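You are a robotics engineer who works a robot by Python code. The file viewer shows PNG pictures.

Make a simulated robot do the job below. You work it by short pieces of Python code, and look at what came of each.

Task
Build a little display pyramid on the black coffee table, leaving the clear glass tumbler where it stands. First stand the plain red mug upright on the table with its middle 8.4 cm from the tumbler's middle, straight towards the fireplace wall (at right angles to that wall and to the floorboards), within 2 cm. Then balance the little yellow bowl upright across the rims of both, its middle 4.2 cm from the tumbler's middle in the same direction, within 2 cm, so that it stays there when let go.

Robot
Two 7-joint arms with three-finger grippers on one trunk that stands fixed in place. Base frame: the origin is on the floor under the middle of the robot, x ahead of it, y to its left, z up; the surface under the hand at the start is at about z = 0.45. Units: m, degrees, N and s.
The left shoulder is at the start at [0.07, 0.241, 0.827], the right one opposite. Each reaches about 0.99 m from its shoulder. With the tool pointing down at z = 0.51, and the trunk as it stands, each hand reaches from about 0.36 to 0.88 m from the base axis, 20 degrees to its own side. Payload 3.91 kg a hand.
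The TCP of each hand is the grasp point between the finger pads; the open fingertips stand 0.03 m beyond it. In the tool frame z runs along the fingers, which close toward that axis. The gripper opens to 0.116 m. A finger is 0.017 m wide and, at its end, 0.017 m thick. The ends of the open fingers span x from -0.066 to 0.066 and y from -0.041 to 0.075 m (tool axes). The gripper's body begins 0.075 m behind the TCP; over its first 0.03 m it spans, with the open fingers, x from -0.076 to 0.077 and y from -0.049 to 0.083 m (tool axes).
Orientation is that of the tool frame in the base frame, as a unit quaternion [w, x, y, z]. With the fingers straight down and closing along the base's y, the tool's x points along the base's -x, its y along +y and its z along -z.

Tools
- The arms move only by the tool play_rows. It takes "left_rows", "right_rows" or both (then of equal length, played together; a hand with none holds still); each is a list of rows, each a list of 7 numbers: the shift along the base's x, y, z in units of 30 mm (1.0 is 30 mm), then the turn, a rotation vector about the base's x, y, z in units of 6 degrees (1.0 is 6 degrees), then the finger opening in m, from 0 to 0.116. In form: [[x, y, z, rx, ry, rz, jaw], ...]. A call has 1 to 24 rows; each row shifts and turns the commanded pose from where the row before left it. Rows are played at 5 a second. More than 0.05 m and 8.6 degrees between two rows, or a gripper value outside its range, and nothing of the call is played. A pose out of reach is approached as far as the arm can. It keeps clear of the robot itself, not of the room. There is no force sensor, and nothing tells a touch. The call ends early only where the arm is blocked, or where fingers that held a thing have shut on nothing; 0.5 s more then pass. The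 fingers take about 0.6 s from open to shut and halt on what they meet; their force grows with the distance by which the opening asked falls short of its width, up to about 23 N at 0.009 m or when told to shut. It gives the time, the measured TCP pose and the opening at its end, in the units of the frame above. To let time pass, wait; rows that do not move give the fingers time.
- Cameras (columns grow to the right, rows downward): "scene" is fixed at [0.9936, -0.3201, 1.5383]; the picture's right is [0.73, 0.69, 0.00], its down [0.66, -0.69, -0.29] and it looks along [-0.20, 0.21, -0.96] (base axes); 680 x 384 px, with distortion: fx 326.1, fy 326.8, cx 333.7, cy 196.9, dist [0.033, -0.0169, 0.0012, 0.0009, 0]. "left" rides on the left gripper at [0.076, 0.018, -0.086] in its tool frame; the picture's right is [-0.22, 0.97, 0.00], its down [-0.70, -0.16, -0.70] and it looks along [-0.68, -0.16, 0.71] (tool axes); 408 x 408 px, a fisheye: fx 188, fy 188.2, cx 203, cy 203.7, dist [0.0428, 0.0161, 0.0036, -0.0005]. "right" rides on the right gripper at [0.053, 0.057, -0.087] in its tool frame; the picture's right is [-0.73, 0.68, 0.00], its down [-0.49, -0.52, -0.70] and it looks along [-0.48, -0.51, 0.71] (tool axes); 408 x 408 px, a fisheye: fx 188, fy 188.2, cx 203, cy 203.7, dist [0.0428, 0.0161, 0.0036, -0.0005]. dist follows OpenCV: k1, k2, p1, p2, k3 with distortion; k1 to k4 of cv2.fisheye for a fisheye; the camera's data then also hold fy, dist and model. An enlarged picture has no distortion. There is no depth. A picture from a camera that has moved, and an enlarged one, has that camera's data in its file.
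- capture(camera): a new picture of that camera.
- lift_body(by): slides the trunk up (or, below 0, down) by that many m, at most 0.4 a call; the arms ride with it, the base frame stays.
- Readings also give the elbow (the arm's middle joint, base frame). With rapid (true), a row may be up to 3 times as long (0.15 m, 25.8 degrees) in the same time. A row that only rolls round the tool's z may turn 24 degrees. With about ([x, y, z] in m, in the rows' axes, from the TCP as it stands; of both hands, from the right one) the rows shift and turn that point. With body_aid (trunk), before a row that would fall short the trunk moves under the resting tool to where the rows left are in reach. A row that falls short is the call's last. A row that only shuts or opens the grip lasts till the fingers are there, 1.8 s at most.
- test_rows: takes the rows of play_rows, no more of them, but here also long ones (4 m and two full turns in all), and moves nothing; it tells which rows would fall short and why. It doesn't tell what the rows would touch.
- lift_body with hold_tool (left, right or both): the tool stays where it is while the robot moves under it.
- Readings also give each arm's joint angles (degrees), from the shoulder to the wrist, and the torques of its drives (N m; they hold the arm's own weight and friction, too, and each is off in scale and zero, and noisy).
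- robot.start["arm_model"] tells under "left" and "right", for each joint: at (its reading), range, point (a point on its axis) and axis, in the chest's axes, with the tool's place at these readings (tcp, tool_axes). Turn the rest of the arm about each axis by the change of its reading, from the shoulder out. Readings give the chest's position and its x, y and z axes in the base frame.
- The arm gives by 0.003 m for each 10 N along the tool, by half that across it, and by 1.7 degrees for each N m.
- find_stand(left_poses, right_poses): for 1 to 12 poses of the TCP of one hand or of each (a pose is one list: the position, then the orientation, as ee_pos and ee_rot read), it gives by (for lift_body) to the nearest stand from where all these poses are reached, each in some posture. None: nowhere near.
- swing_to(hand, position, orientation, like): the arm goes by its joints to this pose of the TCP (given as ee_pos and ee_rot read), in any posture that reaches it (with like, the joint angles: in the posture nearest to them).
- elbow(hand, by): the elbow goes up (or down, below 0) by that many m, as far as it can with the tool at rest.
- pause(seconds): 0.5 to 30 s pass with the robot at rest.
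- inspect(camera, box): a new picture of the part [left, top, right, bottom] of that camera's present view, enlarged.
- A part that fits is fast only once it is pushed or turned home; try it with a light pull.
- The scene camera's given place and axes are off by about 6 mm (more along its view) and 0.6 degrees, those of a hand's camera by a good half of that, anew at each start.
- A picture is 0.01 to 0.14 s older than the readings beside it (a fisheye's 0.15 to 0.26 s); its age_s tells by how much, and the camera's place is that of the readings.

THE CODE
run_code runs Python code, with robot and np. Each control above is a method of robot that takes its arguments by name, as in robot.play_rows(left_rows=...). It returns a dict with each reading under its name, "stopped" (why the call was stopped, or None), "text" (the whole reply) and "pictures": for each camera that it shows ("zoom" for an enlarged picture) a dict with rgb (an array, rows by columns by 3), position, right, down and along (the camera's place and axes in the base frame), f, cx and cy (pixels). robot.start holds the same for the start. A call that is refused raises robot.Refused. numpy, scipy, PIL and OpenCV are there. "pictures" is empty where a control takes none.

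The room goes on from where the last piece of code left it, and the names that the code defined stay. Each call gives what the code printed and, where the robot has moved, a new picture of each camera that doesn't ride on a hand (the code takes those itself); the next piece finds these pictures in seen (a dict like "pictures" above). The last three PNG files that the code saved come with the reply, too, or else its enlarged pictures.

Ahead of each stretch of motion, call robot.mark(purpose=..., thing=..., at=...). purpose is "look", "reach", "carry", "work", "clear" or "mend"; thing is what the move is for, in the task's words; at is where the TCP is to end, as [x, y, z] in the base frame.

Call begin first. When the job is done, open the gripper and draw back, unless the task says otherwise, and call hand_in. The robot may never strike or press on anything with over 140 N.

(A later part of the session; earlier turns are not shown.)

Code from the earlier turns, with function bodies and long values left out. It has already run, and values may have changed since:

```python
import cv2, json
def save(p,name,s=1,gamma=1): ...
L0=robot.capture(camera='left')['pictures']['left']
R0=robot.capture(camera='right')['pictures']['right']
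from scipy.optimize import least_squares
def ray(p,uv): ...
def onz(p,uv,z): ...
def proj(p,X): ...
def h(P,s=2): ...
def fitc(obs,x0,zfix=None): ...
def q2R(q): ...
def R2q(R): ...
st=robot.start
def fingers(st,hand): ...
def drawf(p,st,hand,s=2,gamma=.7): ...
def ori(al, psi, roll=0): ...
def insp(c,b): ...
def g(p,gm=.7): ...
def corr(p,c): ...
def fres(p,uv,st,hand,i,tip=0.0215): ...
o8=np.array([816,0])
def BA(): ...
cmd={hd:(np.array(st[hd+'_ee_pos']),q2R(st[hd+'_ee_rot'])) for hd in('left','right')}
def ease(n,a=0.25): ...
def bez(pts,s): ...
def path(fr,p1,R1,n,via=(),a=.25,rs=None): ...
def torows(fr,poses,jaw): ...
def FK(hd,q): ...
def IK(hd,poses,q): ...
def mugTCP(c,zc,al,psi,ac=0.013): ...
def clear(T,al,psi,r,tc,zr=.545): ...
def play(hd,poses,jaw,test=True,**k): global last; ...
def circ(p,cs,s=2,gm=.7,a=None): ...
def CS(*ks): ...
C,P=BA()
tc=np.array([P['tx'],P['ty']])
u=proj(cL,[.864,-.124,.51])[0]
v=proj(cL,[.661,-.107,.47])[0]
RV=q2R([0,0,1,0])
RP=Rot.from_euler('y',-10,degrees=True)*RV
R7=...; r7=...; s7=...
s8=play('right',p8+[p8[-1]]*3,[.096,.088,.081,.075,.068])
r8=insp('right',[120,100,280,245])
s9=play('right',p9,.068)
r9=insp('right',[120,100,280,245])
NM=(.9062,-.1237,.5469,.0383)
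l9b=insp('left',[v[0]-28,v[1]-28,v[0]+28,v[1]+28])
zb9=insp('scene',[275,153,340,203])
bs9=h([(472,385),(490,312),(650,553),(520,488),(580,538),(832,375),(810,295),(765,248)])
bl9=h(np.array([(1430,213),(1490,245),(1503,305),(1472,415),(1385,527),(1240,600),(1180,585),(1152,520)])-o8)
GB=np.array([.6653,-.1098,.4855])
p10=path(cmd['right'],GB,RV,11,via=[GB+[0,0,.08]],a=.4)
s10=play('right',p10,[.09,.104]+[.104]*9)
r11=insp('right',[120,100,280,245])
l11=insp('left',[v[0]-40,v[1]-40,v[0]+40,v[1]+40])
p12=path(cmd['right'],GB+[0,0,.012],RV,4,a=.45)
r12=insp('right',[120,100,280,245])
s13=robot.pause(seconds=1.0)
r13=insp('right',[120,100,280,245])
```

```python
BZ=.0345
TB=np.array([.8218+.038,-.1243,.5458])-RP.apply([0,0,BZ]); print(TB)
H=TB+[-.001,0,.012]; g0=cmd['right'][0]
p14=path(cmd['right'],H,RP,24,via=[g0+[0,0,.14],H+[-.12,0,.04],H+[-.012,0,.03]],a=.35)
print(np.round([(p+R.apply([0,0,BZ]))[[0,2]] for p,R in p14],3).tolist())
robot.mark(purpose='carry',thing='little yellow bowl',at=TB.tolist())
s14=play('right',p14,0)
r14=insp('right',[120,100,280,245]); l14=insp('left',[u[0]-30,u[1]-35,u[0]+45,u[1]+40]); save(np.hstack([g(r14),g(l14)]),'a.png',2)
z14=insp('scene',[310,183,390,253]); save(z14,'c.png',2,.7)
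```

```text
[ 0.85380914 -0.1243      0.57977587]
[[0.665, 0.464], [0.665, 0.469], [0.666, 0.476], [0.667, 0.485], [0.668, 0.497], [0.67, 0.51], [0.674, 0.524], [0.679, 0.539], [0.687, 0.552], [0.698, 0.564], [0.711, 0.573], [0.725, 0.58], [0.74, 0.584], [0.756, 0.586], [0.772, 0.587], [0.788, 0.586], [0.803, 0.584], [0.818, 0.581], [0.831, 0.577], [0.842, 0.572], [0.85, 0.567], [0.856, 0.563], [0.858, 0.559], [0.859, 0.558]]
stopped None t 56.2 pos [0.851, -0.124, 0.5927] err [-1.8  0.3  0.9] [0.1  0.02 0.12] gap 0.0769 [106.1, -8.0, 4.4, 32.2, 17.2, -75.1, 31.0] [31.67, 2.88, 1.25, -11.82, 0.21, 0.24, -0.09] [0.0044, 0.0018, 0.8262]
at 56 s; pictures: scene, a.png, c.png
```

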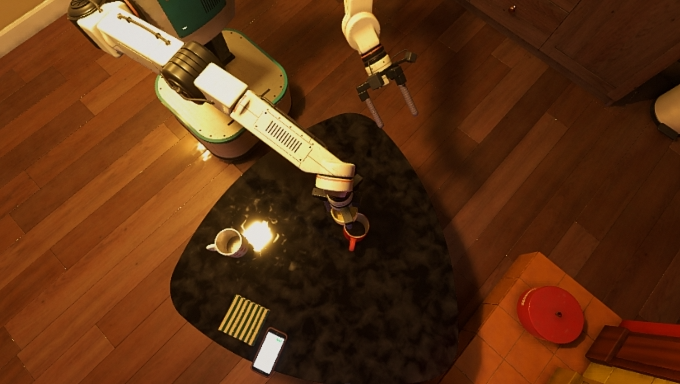

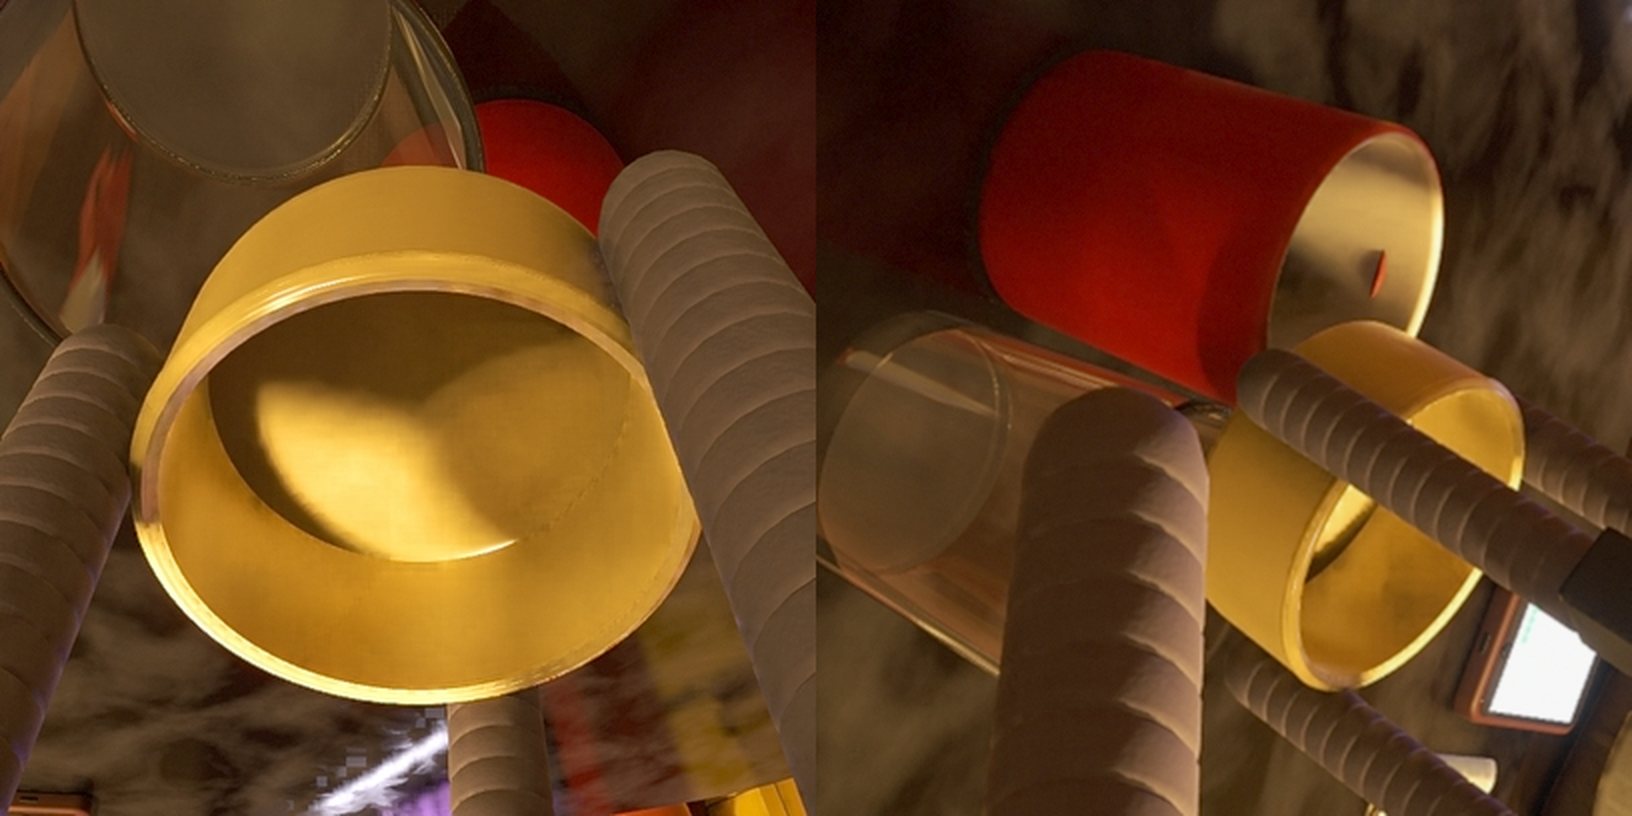

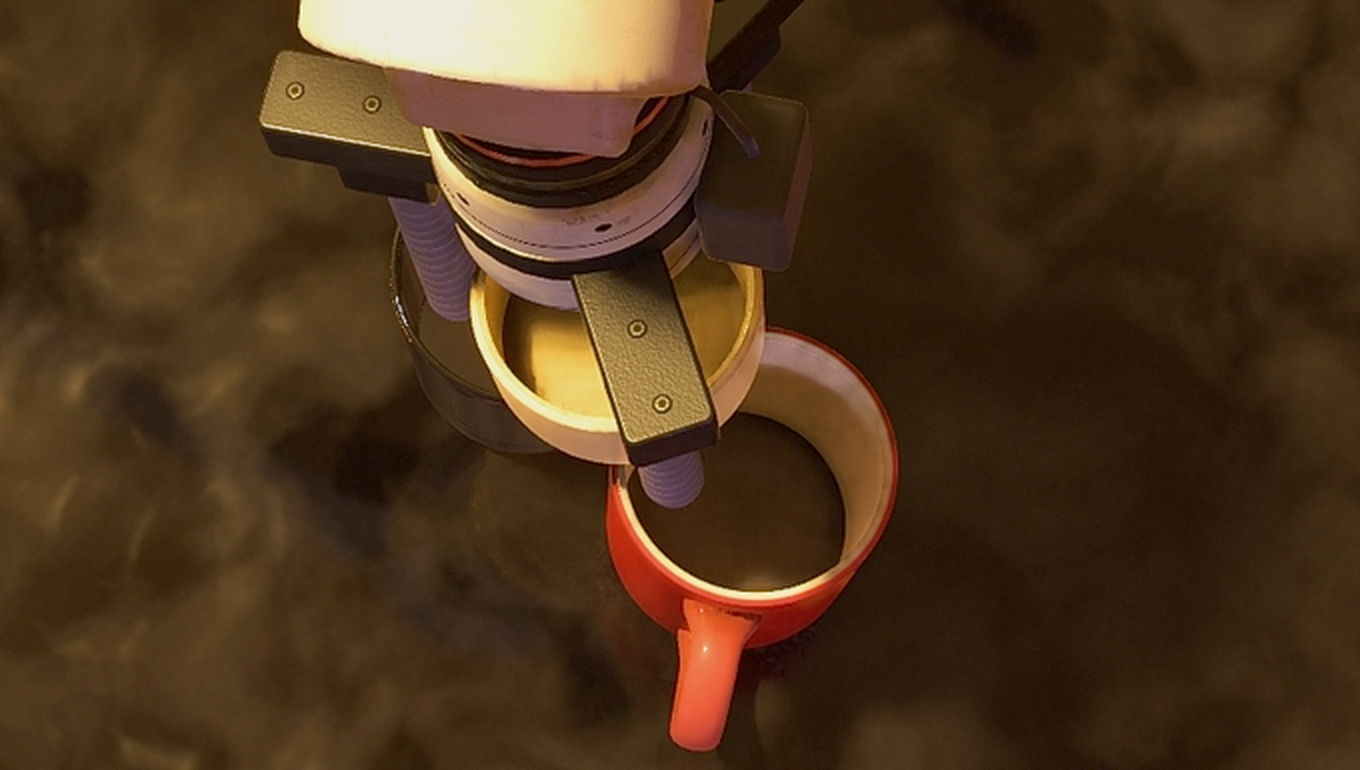

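```python
def fix(p,s,hd='right'):
    c0=corr(R0 if hd=='right' else L0,C[hd]); A=q2R(s[hd+'_ee_rot'])*q2R(st[hd+'_ee_rot']).inv(); q=dict(p)
    q['position']=np.array(s[hd+'_ee_pos'])+A.apply(c0['position']-st[hd+'_ee_pos'])
    for k in('right','down','along'): q[k]=A.apply(c0[k])
    return q
def bowlc(p,s,a,sc=2):
    R=q2R(s['right_ee_rot']); t=np.linspace(0,2*np.pi,36,endpoint=False)
    for z,r in((BZ-.0043,.0378),(BZ-.0367,.0393)):
        uv=(proj(p,s['right_ee_pos']+R.apply(np.stack([r*np.cos(t),r*np.sin(t),z+0*t],1)))+.5)*sc-.5
        for w in uv: cv2.circle(a,tuple(int(x) for x in w*16),20,(255,0,255),-1,cv2.LINE_AA,4)
    return a
r14b=insp('right',[105,45,265,205]); q=fix(r14b,s14); q2=corr(l14,C['left'])
save(np.hstack([bowlc(q,s14,circ(q,CS('tr')+[NM])),bowlc(q2,s14,circ(q2,CS('tr')+[NM]))]),'a.png')
q3=corr(z14,C['scene']); save(bowlc(q3,s14,circ(q3,CS('tr')+[NM])),'b.png')
```

```text
at 56 s; pictures: a.png, b.png
```

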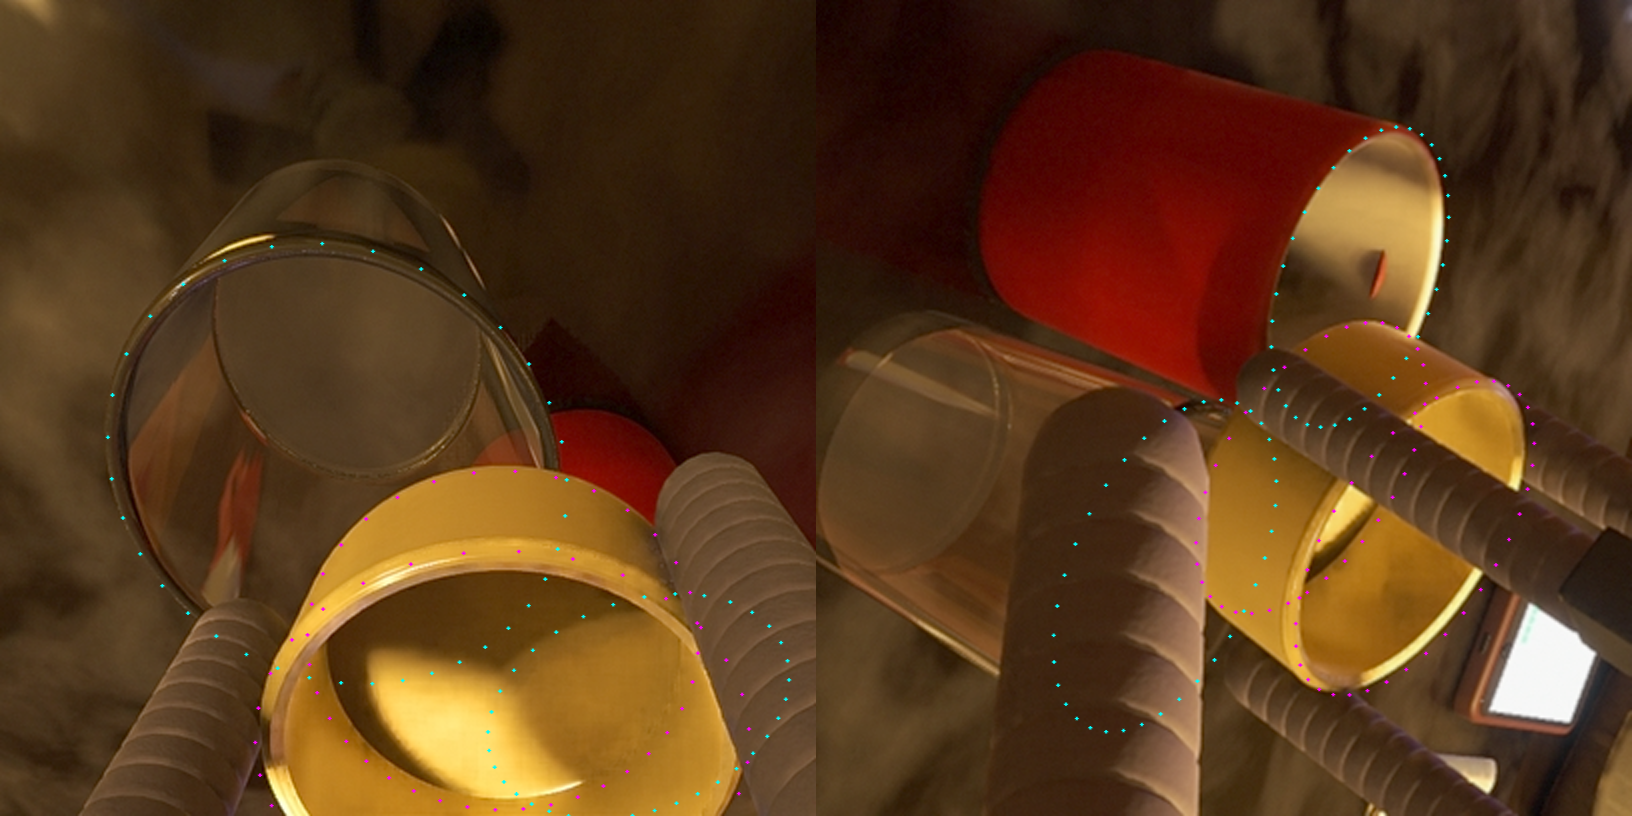

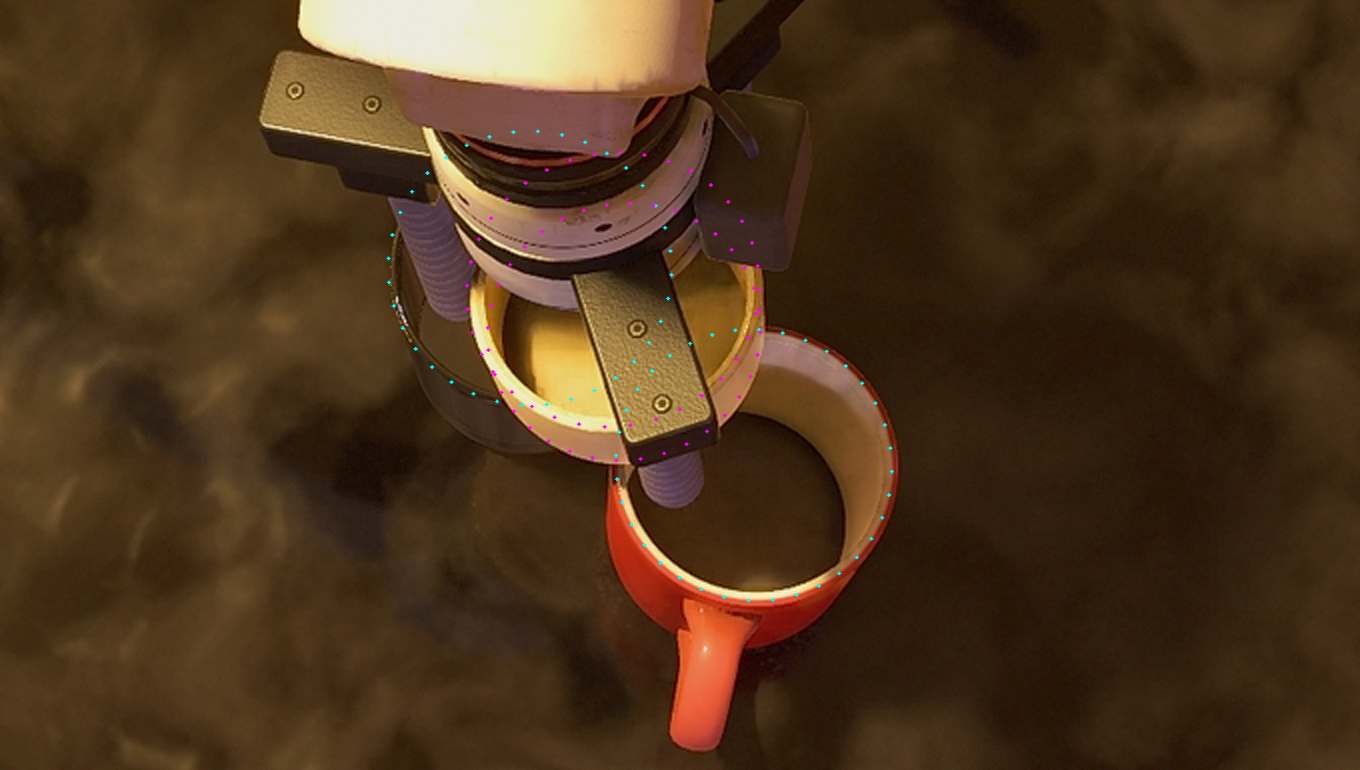

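```python
TC=TB+[.002,0,-.0008]
p15=path(cmd['right'],TC,RP,7,a=.5)
robot.mark(purpose='carry',thing='little yellow bowl',at=TC.tolist())
s15=play('right',p15,0)
print('base',s15['right_ee_pos']+q2R(s15['right_ee_rot']).apply([0,0,BZ]))
r15=insp('right',[105,45,265,205]); l15=insp('left',[u[0]-30,u[1]-35,u[0]+45,u[1]+40]); q=fix(r15,s15); q2=corr(l15,C['left'])
save(np.hstack([bowlc(q,s15,circ(q,CS('tr')+[NM])),bowlc(q2,s15,circ(q2,CS('tr')+[NM]))]),'a.png')
z15=insp('scene',[310,183,390,253]); q3=corr(z15,C['scene']); save(bowlc(q3,s15,circ(q3,CS('tr')+[NM])),'b.png')
```

```text
stopped None t 57.7 pos [0.8553, -0.1242, 0.5806] err [-0.5  0.1  1.6] [0.21 0.13 0.25] gap 0.0769 [103.3, -8.0, 4.4, 28.7, 17.3, -76.1, 31.3] [30.64, 2.65, -0.06, -10.82, -0.04, 0.35, -0.23] [0.0043, 0.0018, 0.8263]
base [ 0.86121342 -0.1240506   0.5466109 ]
at 58 s; pictures: scene, a.png, b.png
```

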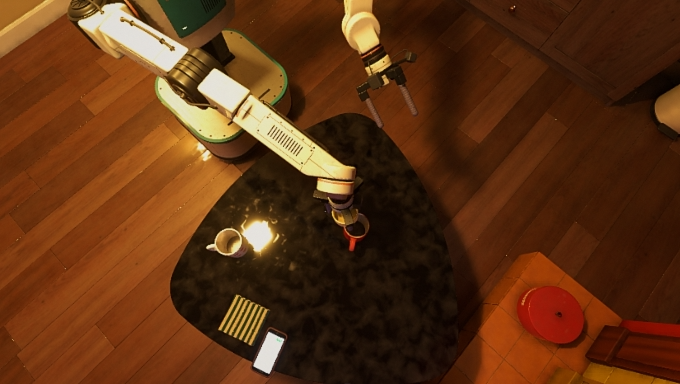

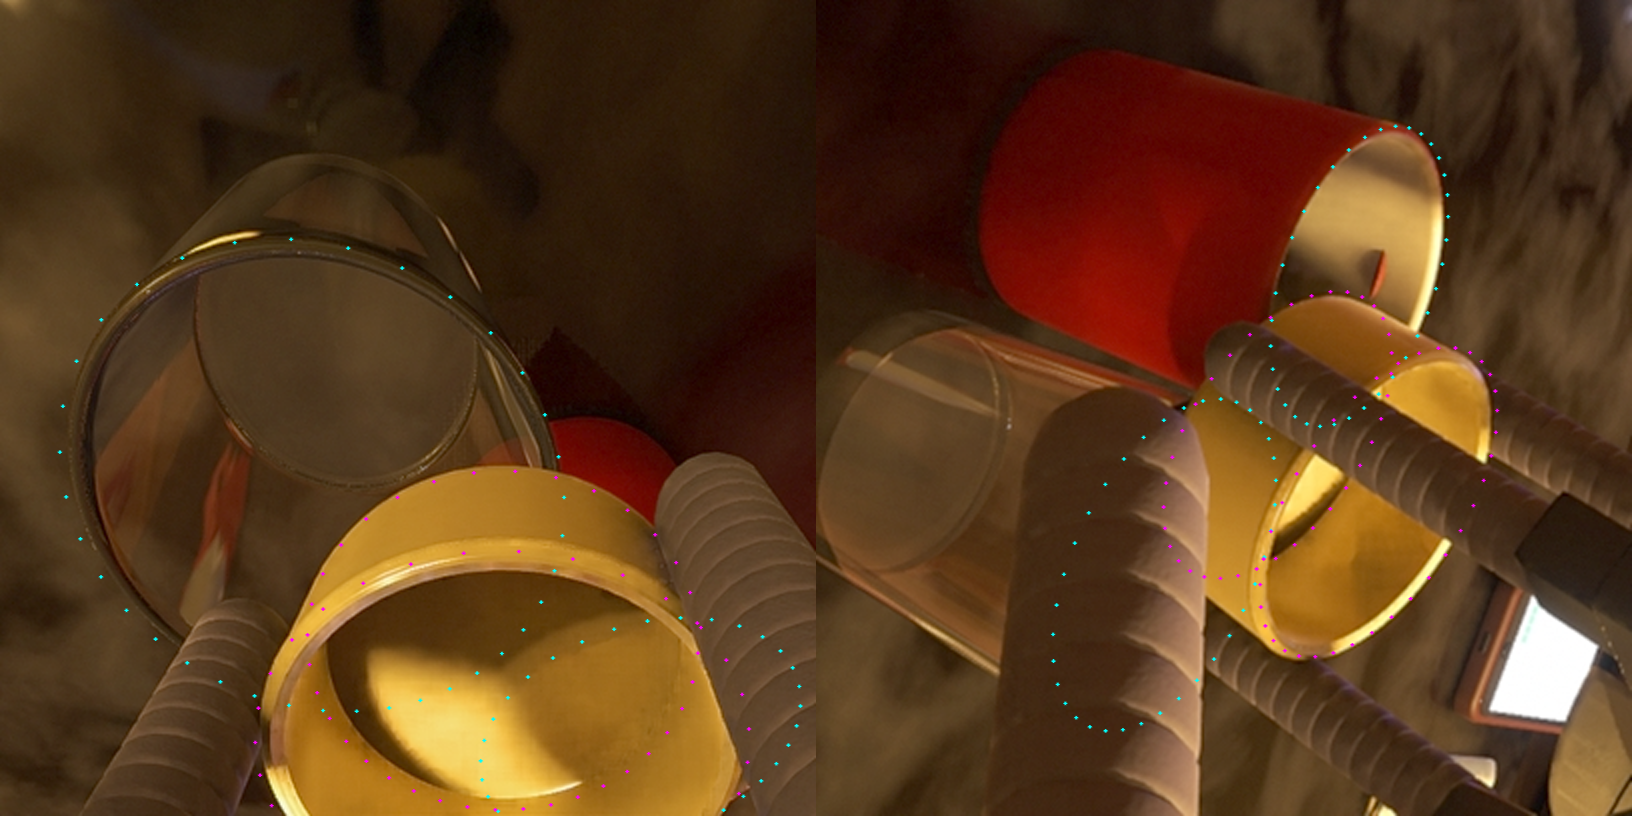

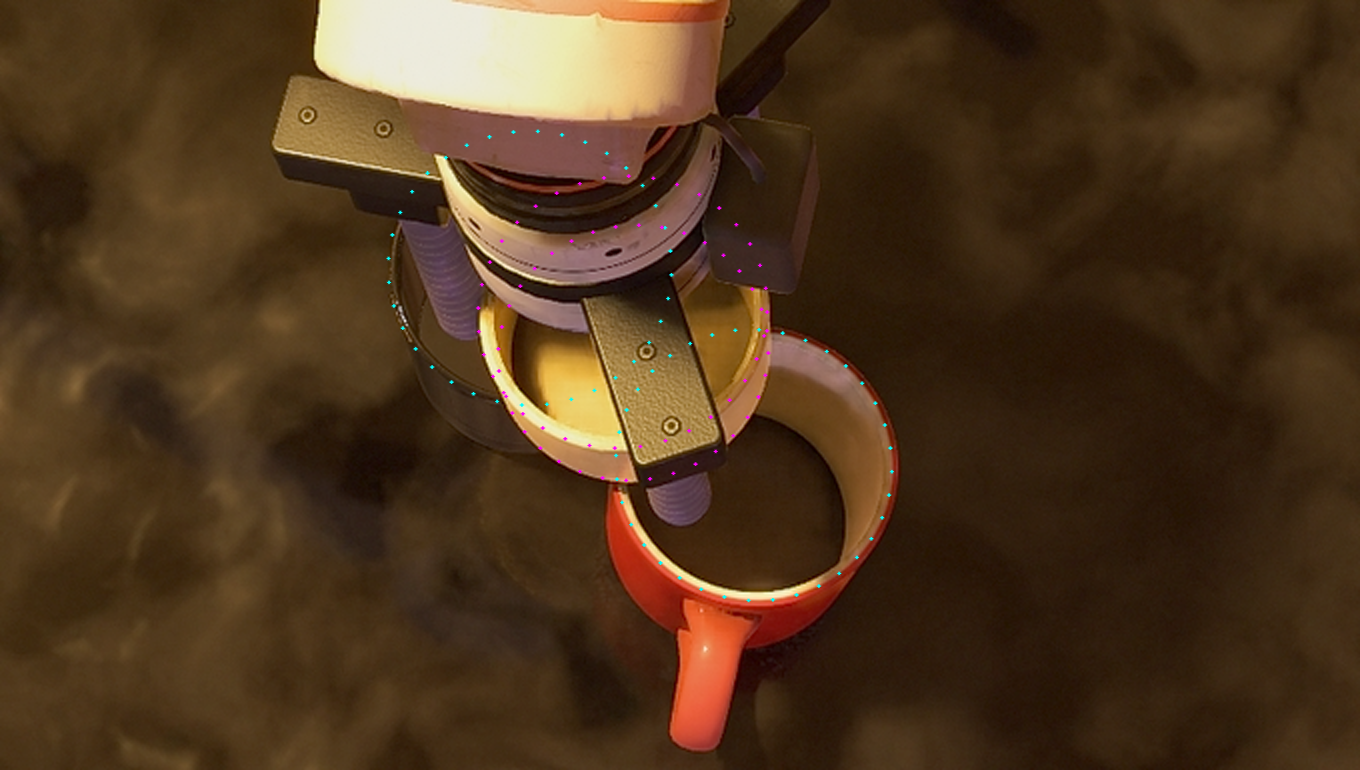

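```python
TD=TC+[0,0,-.001]
robot.mark(purpose='clear',thing='little yellow bowl',at=TD.tolist())
s16=play('right',[(TD,RP)]*7,[0,.070,.074,.078,.082,.087,.087])
print('base',s16['right_ee_pos']+q2R(s16['right_ee_rot']).apply([0,0,BZ]))
r16=insp('right',[105,45,265,205]); l16=insp('left',[u[0]-30,u[1]-35,u[0]+45,u[1]+40]); q=fix(r16,s16); q2=corr(l16,C['left'])
save(np.hstack([bowlc(q,s16,circ(q,CS('tr')+[NM])),bowlc(q2,s16,circ(q2,CS('tr')+[NM]))]),'a.png')
z16=insp('scene',[310,183,390,253]); q3=corr(z16,C['scene']); save(bowlc(q3,s16,circ(q3,CS('tr')+[NM])),'b.png')
```

```text
stopped None t 59.6 pos [0.8549, -0.1253, 0.5766] err [-0.9 -1.  -1.4] [0.1  0.02 0.12] gap 0.0876 [103.5, -8.0, 4.2, 29.5, 17.1, -75.3, 31.1] [31.44, 3.06, -0.23, -11.66, 0.08, 0.19, -0.2] [0.0043, 0.0018, 0.8262]
base [ 0.86088139 -0.12522524  0.54262255]
at 60 s; pictures: scene, a.png, b.png
```

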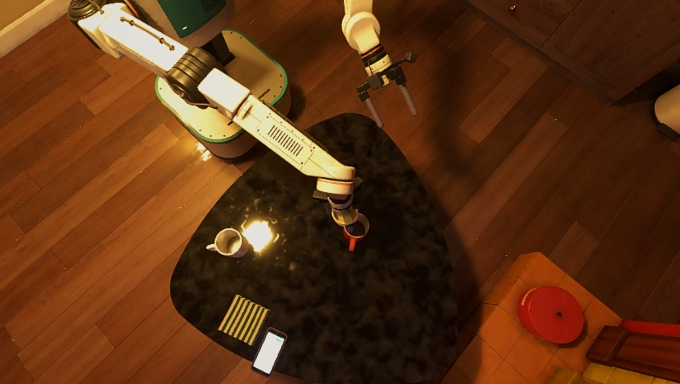

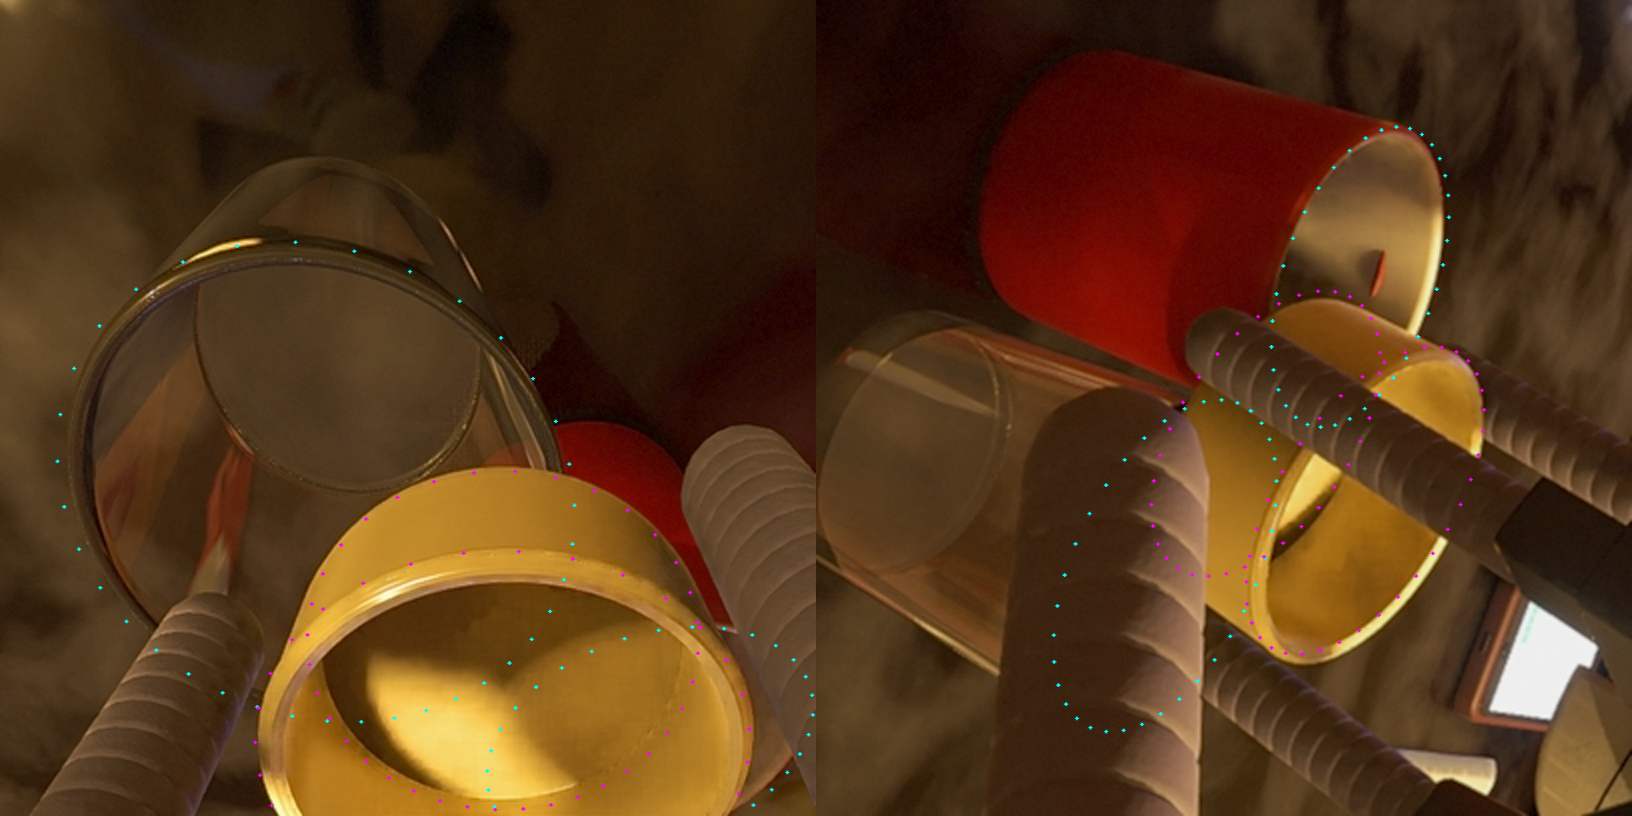

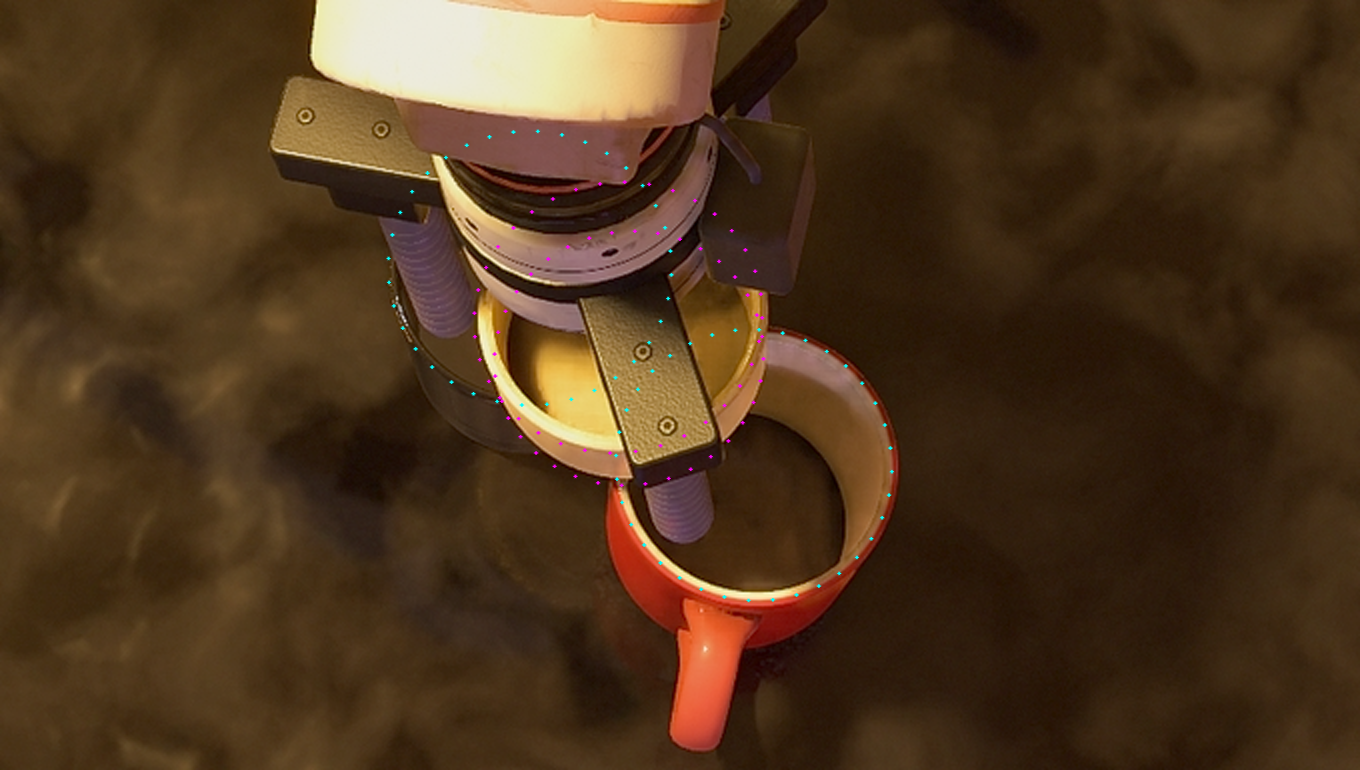

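```python
ax=RP.apply([0,0,1]); E2=np.array([.70,-.20,.73])
a0=TD; a1=TD-.05*ax
Q=np.vstack([a0+np.linspace(0,1,50)[:-1,None]*(a1-a0),bez([a1,a1-.08*ax,E2],np.linspace(0,1,200))])
Lc=np.r_[0,np.cumsum(np.linalg.norm(np.diff(Q,axis=0),axis=1))]; s=ease(16,.45)*Lc[-1]
p17=[(np.array([np.interp(x,Lc,Q[:,k]) for k in range(3)]),RP) for x in s]; print(np.round(s,3))
robot.mark(purpose='clear',thing='little yellow bowl',at=E2.tolist())
s17=play('right',p17,[.087,.087,.087,.096,.108]+[.116]*11)
za=insp('scene',[315,188,385,252])
robot.pause(seconds=3)
z17=insp('scene',[315,188,385,252]); save(circ(corr(z17,C['scene']),CS('tr')+[NM]),'a.png')
print('change',np.abs(cv2.GaussianBlur(za['rgb'].astype(float)-z17['rgb'],(0,0),1.5)).max())
l17=insp('left',[u[0]-30,u[1]-35,u[0]+45,u[1]+40])
R17=robot.capture(camera='right')['pictures']['right']; w=proj(R17,[.86,-.124,.53])[0]; r17=insp('right',[w[0]-45,w[1]-45,w[0]+45,w[1]+45])
save(np.hstack([g(l17),g(r17)]),'b.png',2)
```

```text
[0.003 0.01  0.023 0.039 0.059 0.081 0.105 0.129 0.153 0.177 0.199 0.219
 0.235 0.248 0.255 0.258]
stopped None t 63.7 pos [0.6982, -0.2008, 0.7301] err [-1.8 -0.8  0.1] [ 0.1  -0.1   0.12] gap 0.1159 [146.6, -1.2, 4.3, 85.8, 13.2, -59.0, 21.5] [22.29, 2.12, 0.28, -11.27, 0.12, 0.17, -0.16] [0.0038, 0.0016, 0.8262]
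change 5.752389487918643
at 67 s; pictures: scene, a.png, b.png
```

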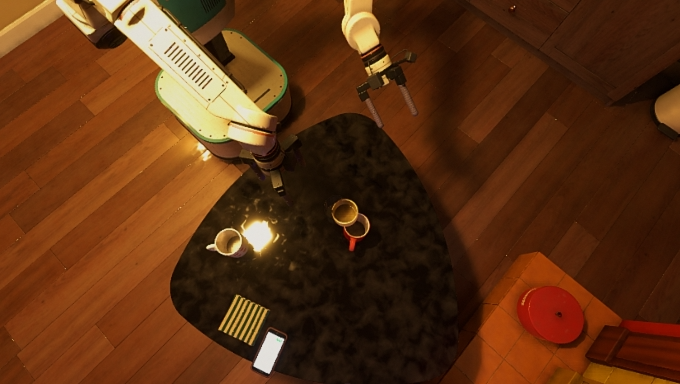

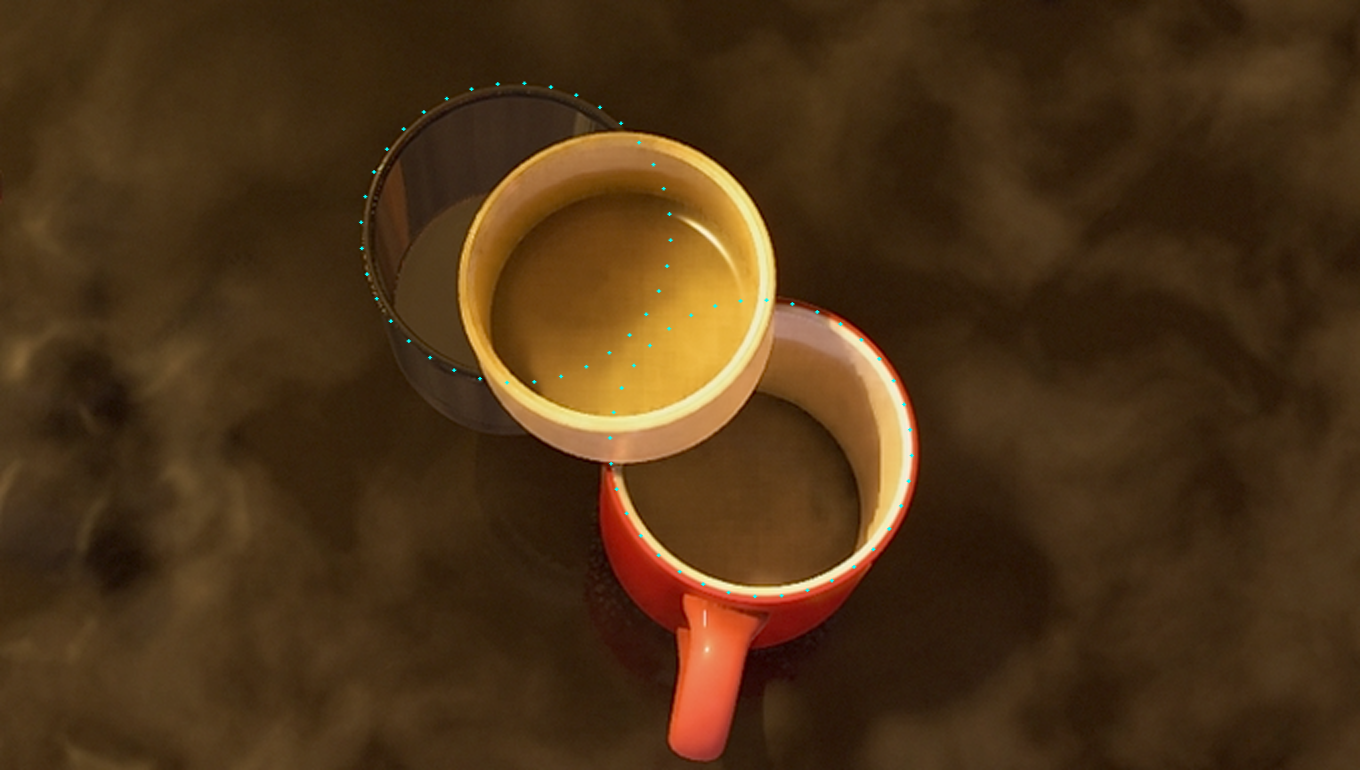

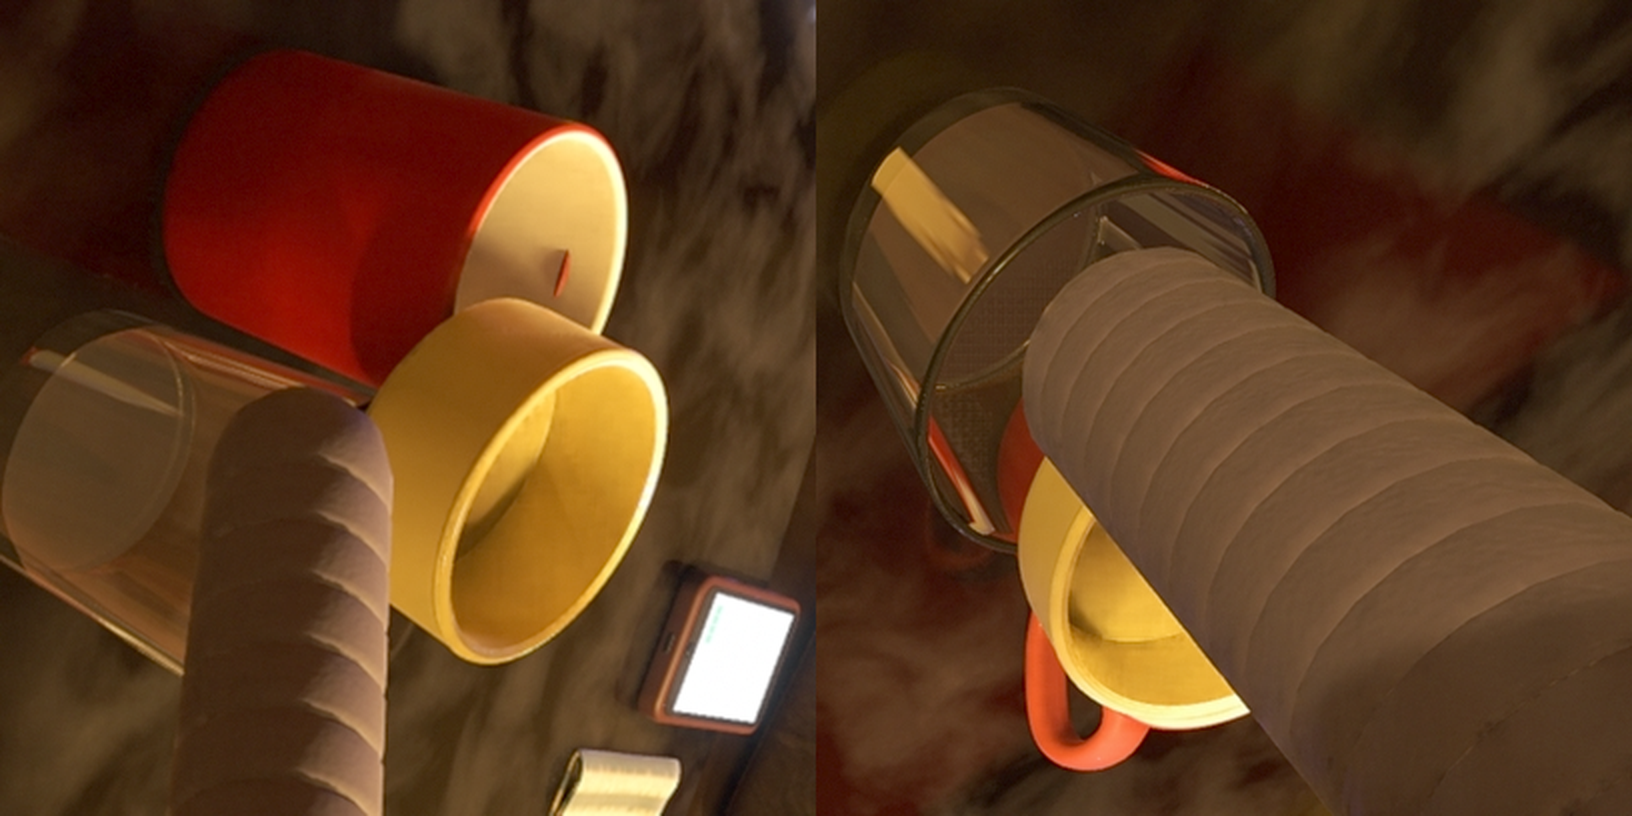

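```python
cs,cl=corr(z17,C['scene']),corr(l17,C['left'])
ob=[(cs,h([(620,131),(776,280),(615,432),(458,282),(505,176),(730,175),(728,387),(505,388)]),0,.0393),
(cl,h([(620,348),(657,372),(668,420),(648,515),(585,610),(495,664),(452,645),(434,580),(455,490),(525,387)]),0,.0393),
(cs,h([(625,463),(540,440),(710,435),(755,390)]),-.0324,.0378),(cl,h([(505,298),(455,313),(405,355),(370,405)]),-.0324,.0378)]
def res(x):
    n=np.array([x[3],x[4],1]); n/=np.linalg.norm(n); r=[]
    for p,uv,dz,rr in ob:
        c=x[:3]+dz*n; d=ray(p,uv); X=p['position']+d*(((c-p['position'])@n)/(d@n))[:,None]; r.append(np.linalg.norm(X-c,axis=1)-rr)
    return np.concatenate(r)
x=least_squares(res,[.855,-.124,.58,-.15,0]).x; n=np.array([x[3],x[4],1]); n/=np.linalg.norm(n)
print('tilt',np.degrees(np.arccos(n[2])),n,'middle-tumbler',(x[:3]-.018*n)[:2]-tc,'base',x[:3]-.0367*n,'mug',np.array(NM[:2])-tc)
```

```text
tilt 8.046224307736717 [-0.13315945  0.04313598  0.99015547] middle-tumbler [ 0.03476646 -0.00027207] base [ 0.85895655 -0.12557872  0.54428534] mug [0.0845 0.0008]
at 67 s; pictures: none, as the robot has not moved
```

Request:
hand_in()

```text
Handed in.
```

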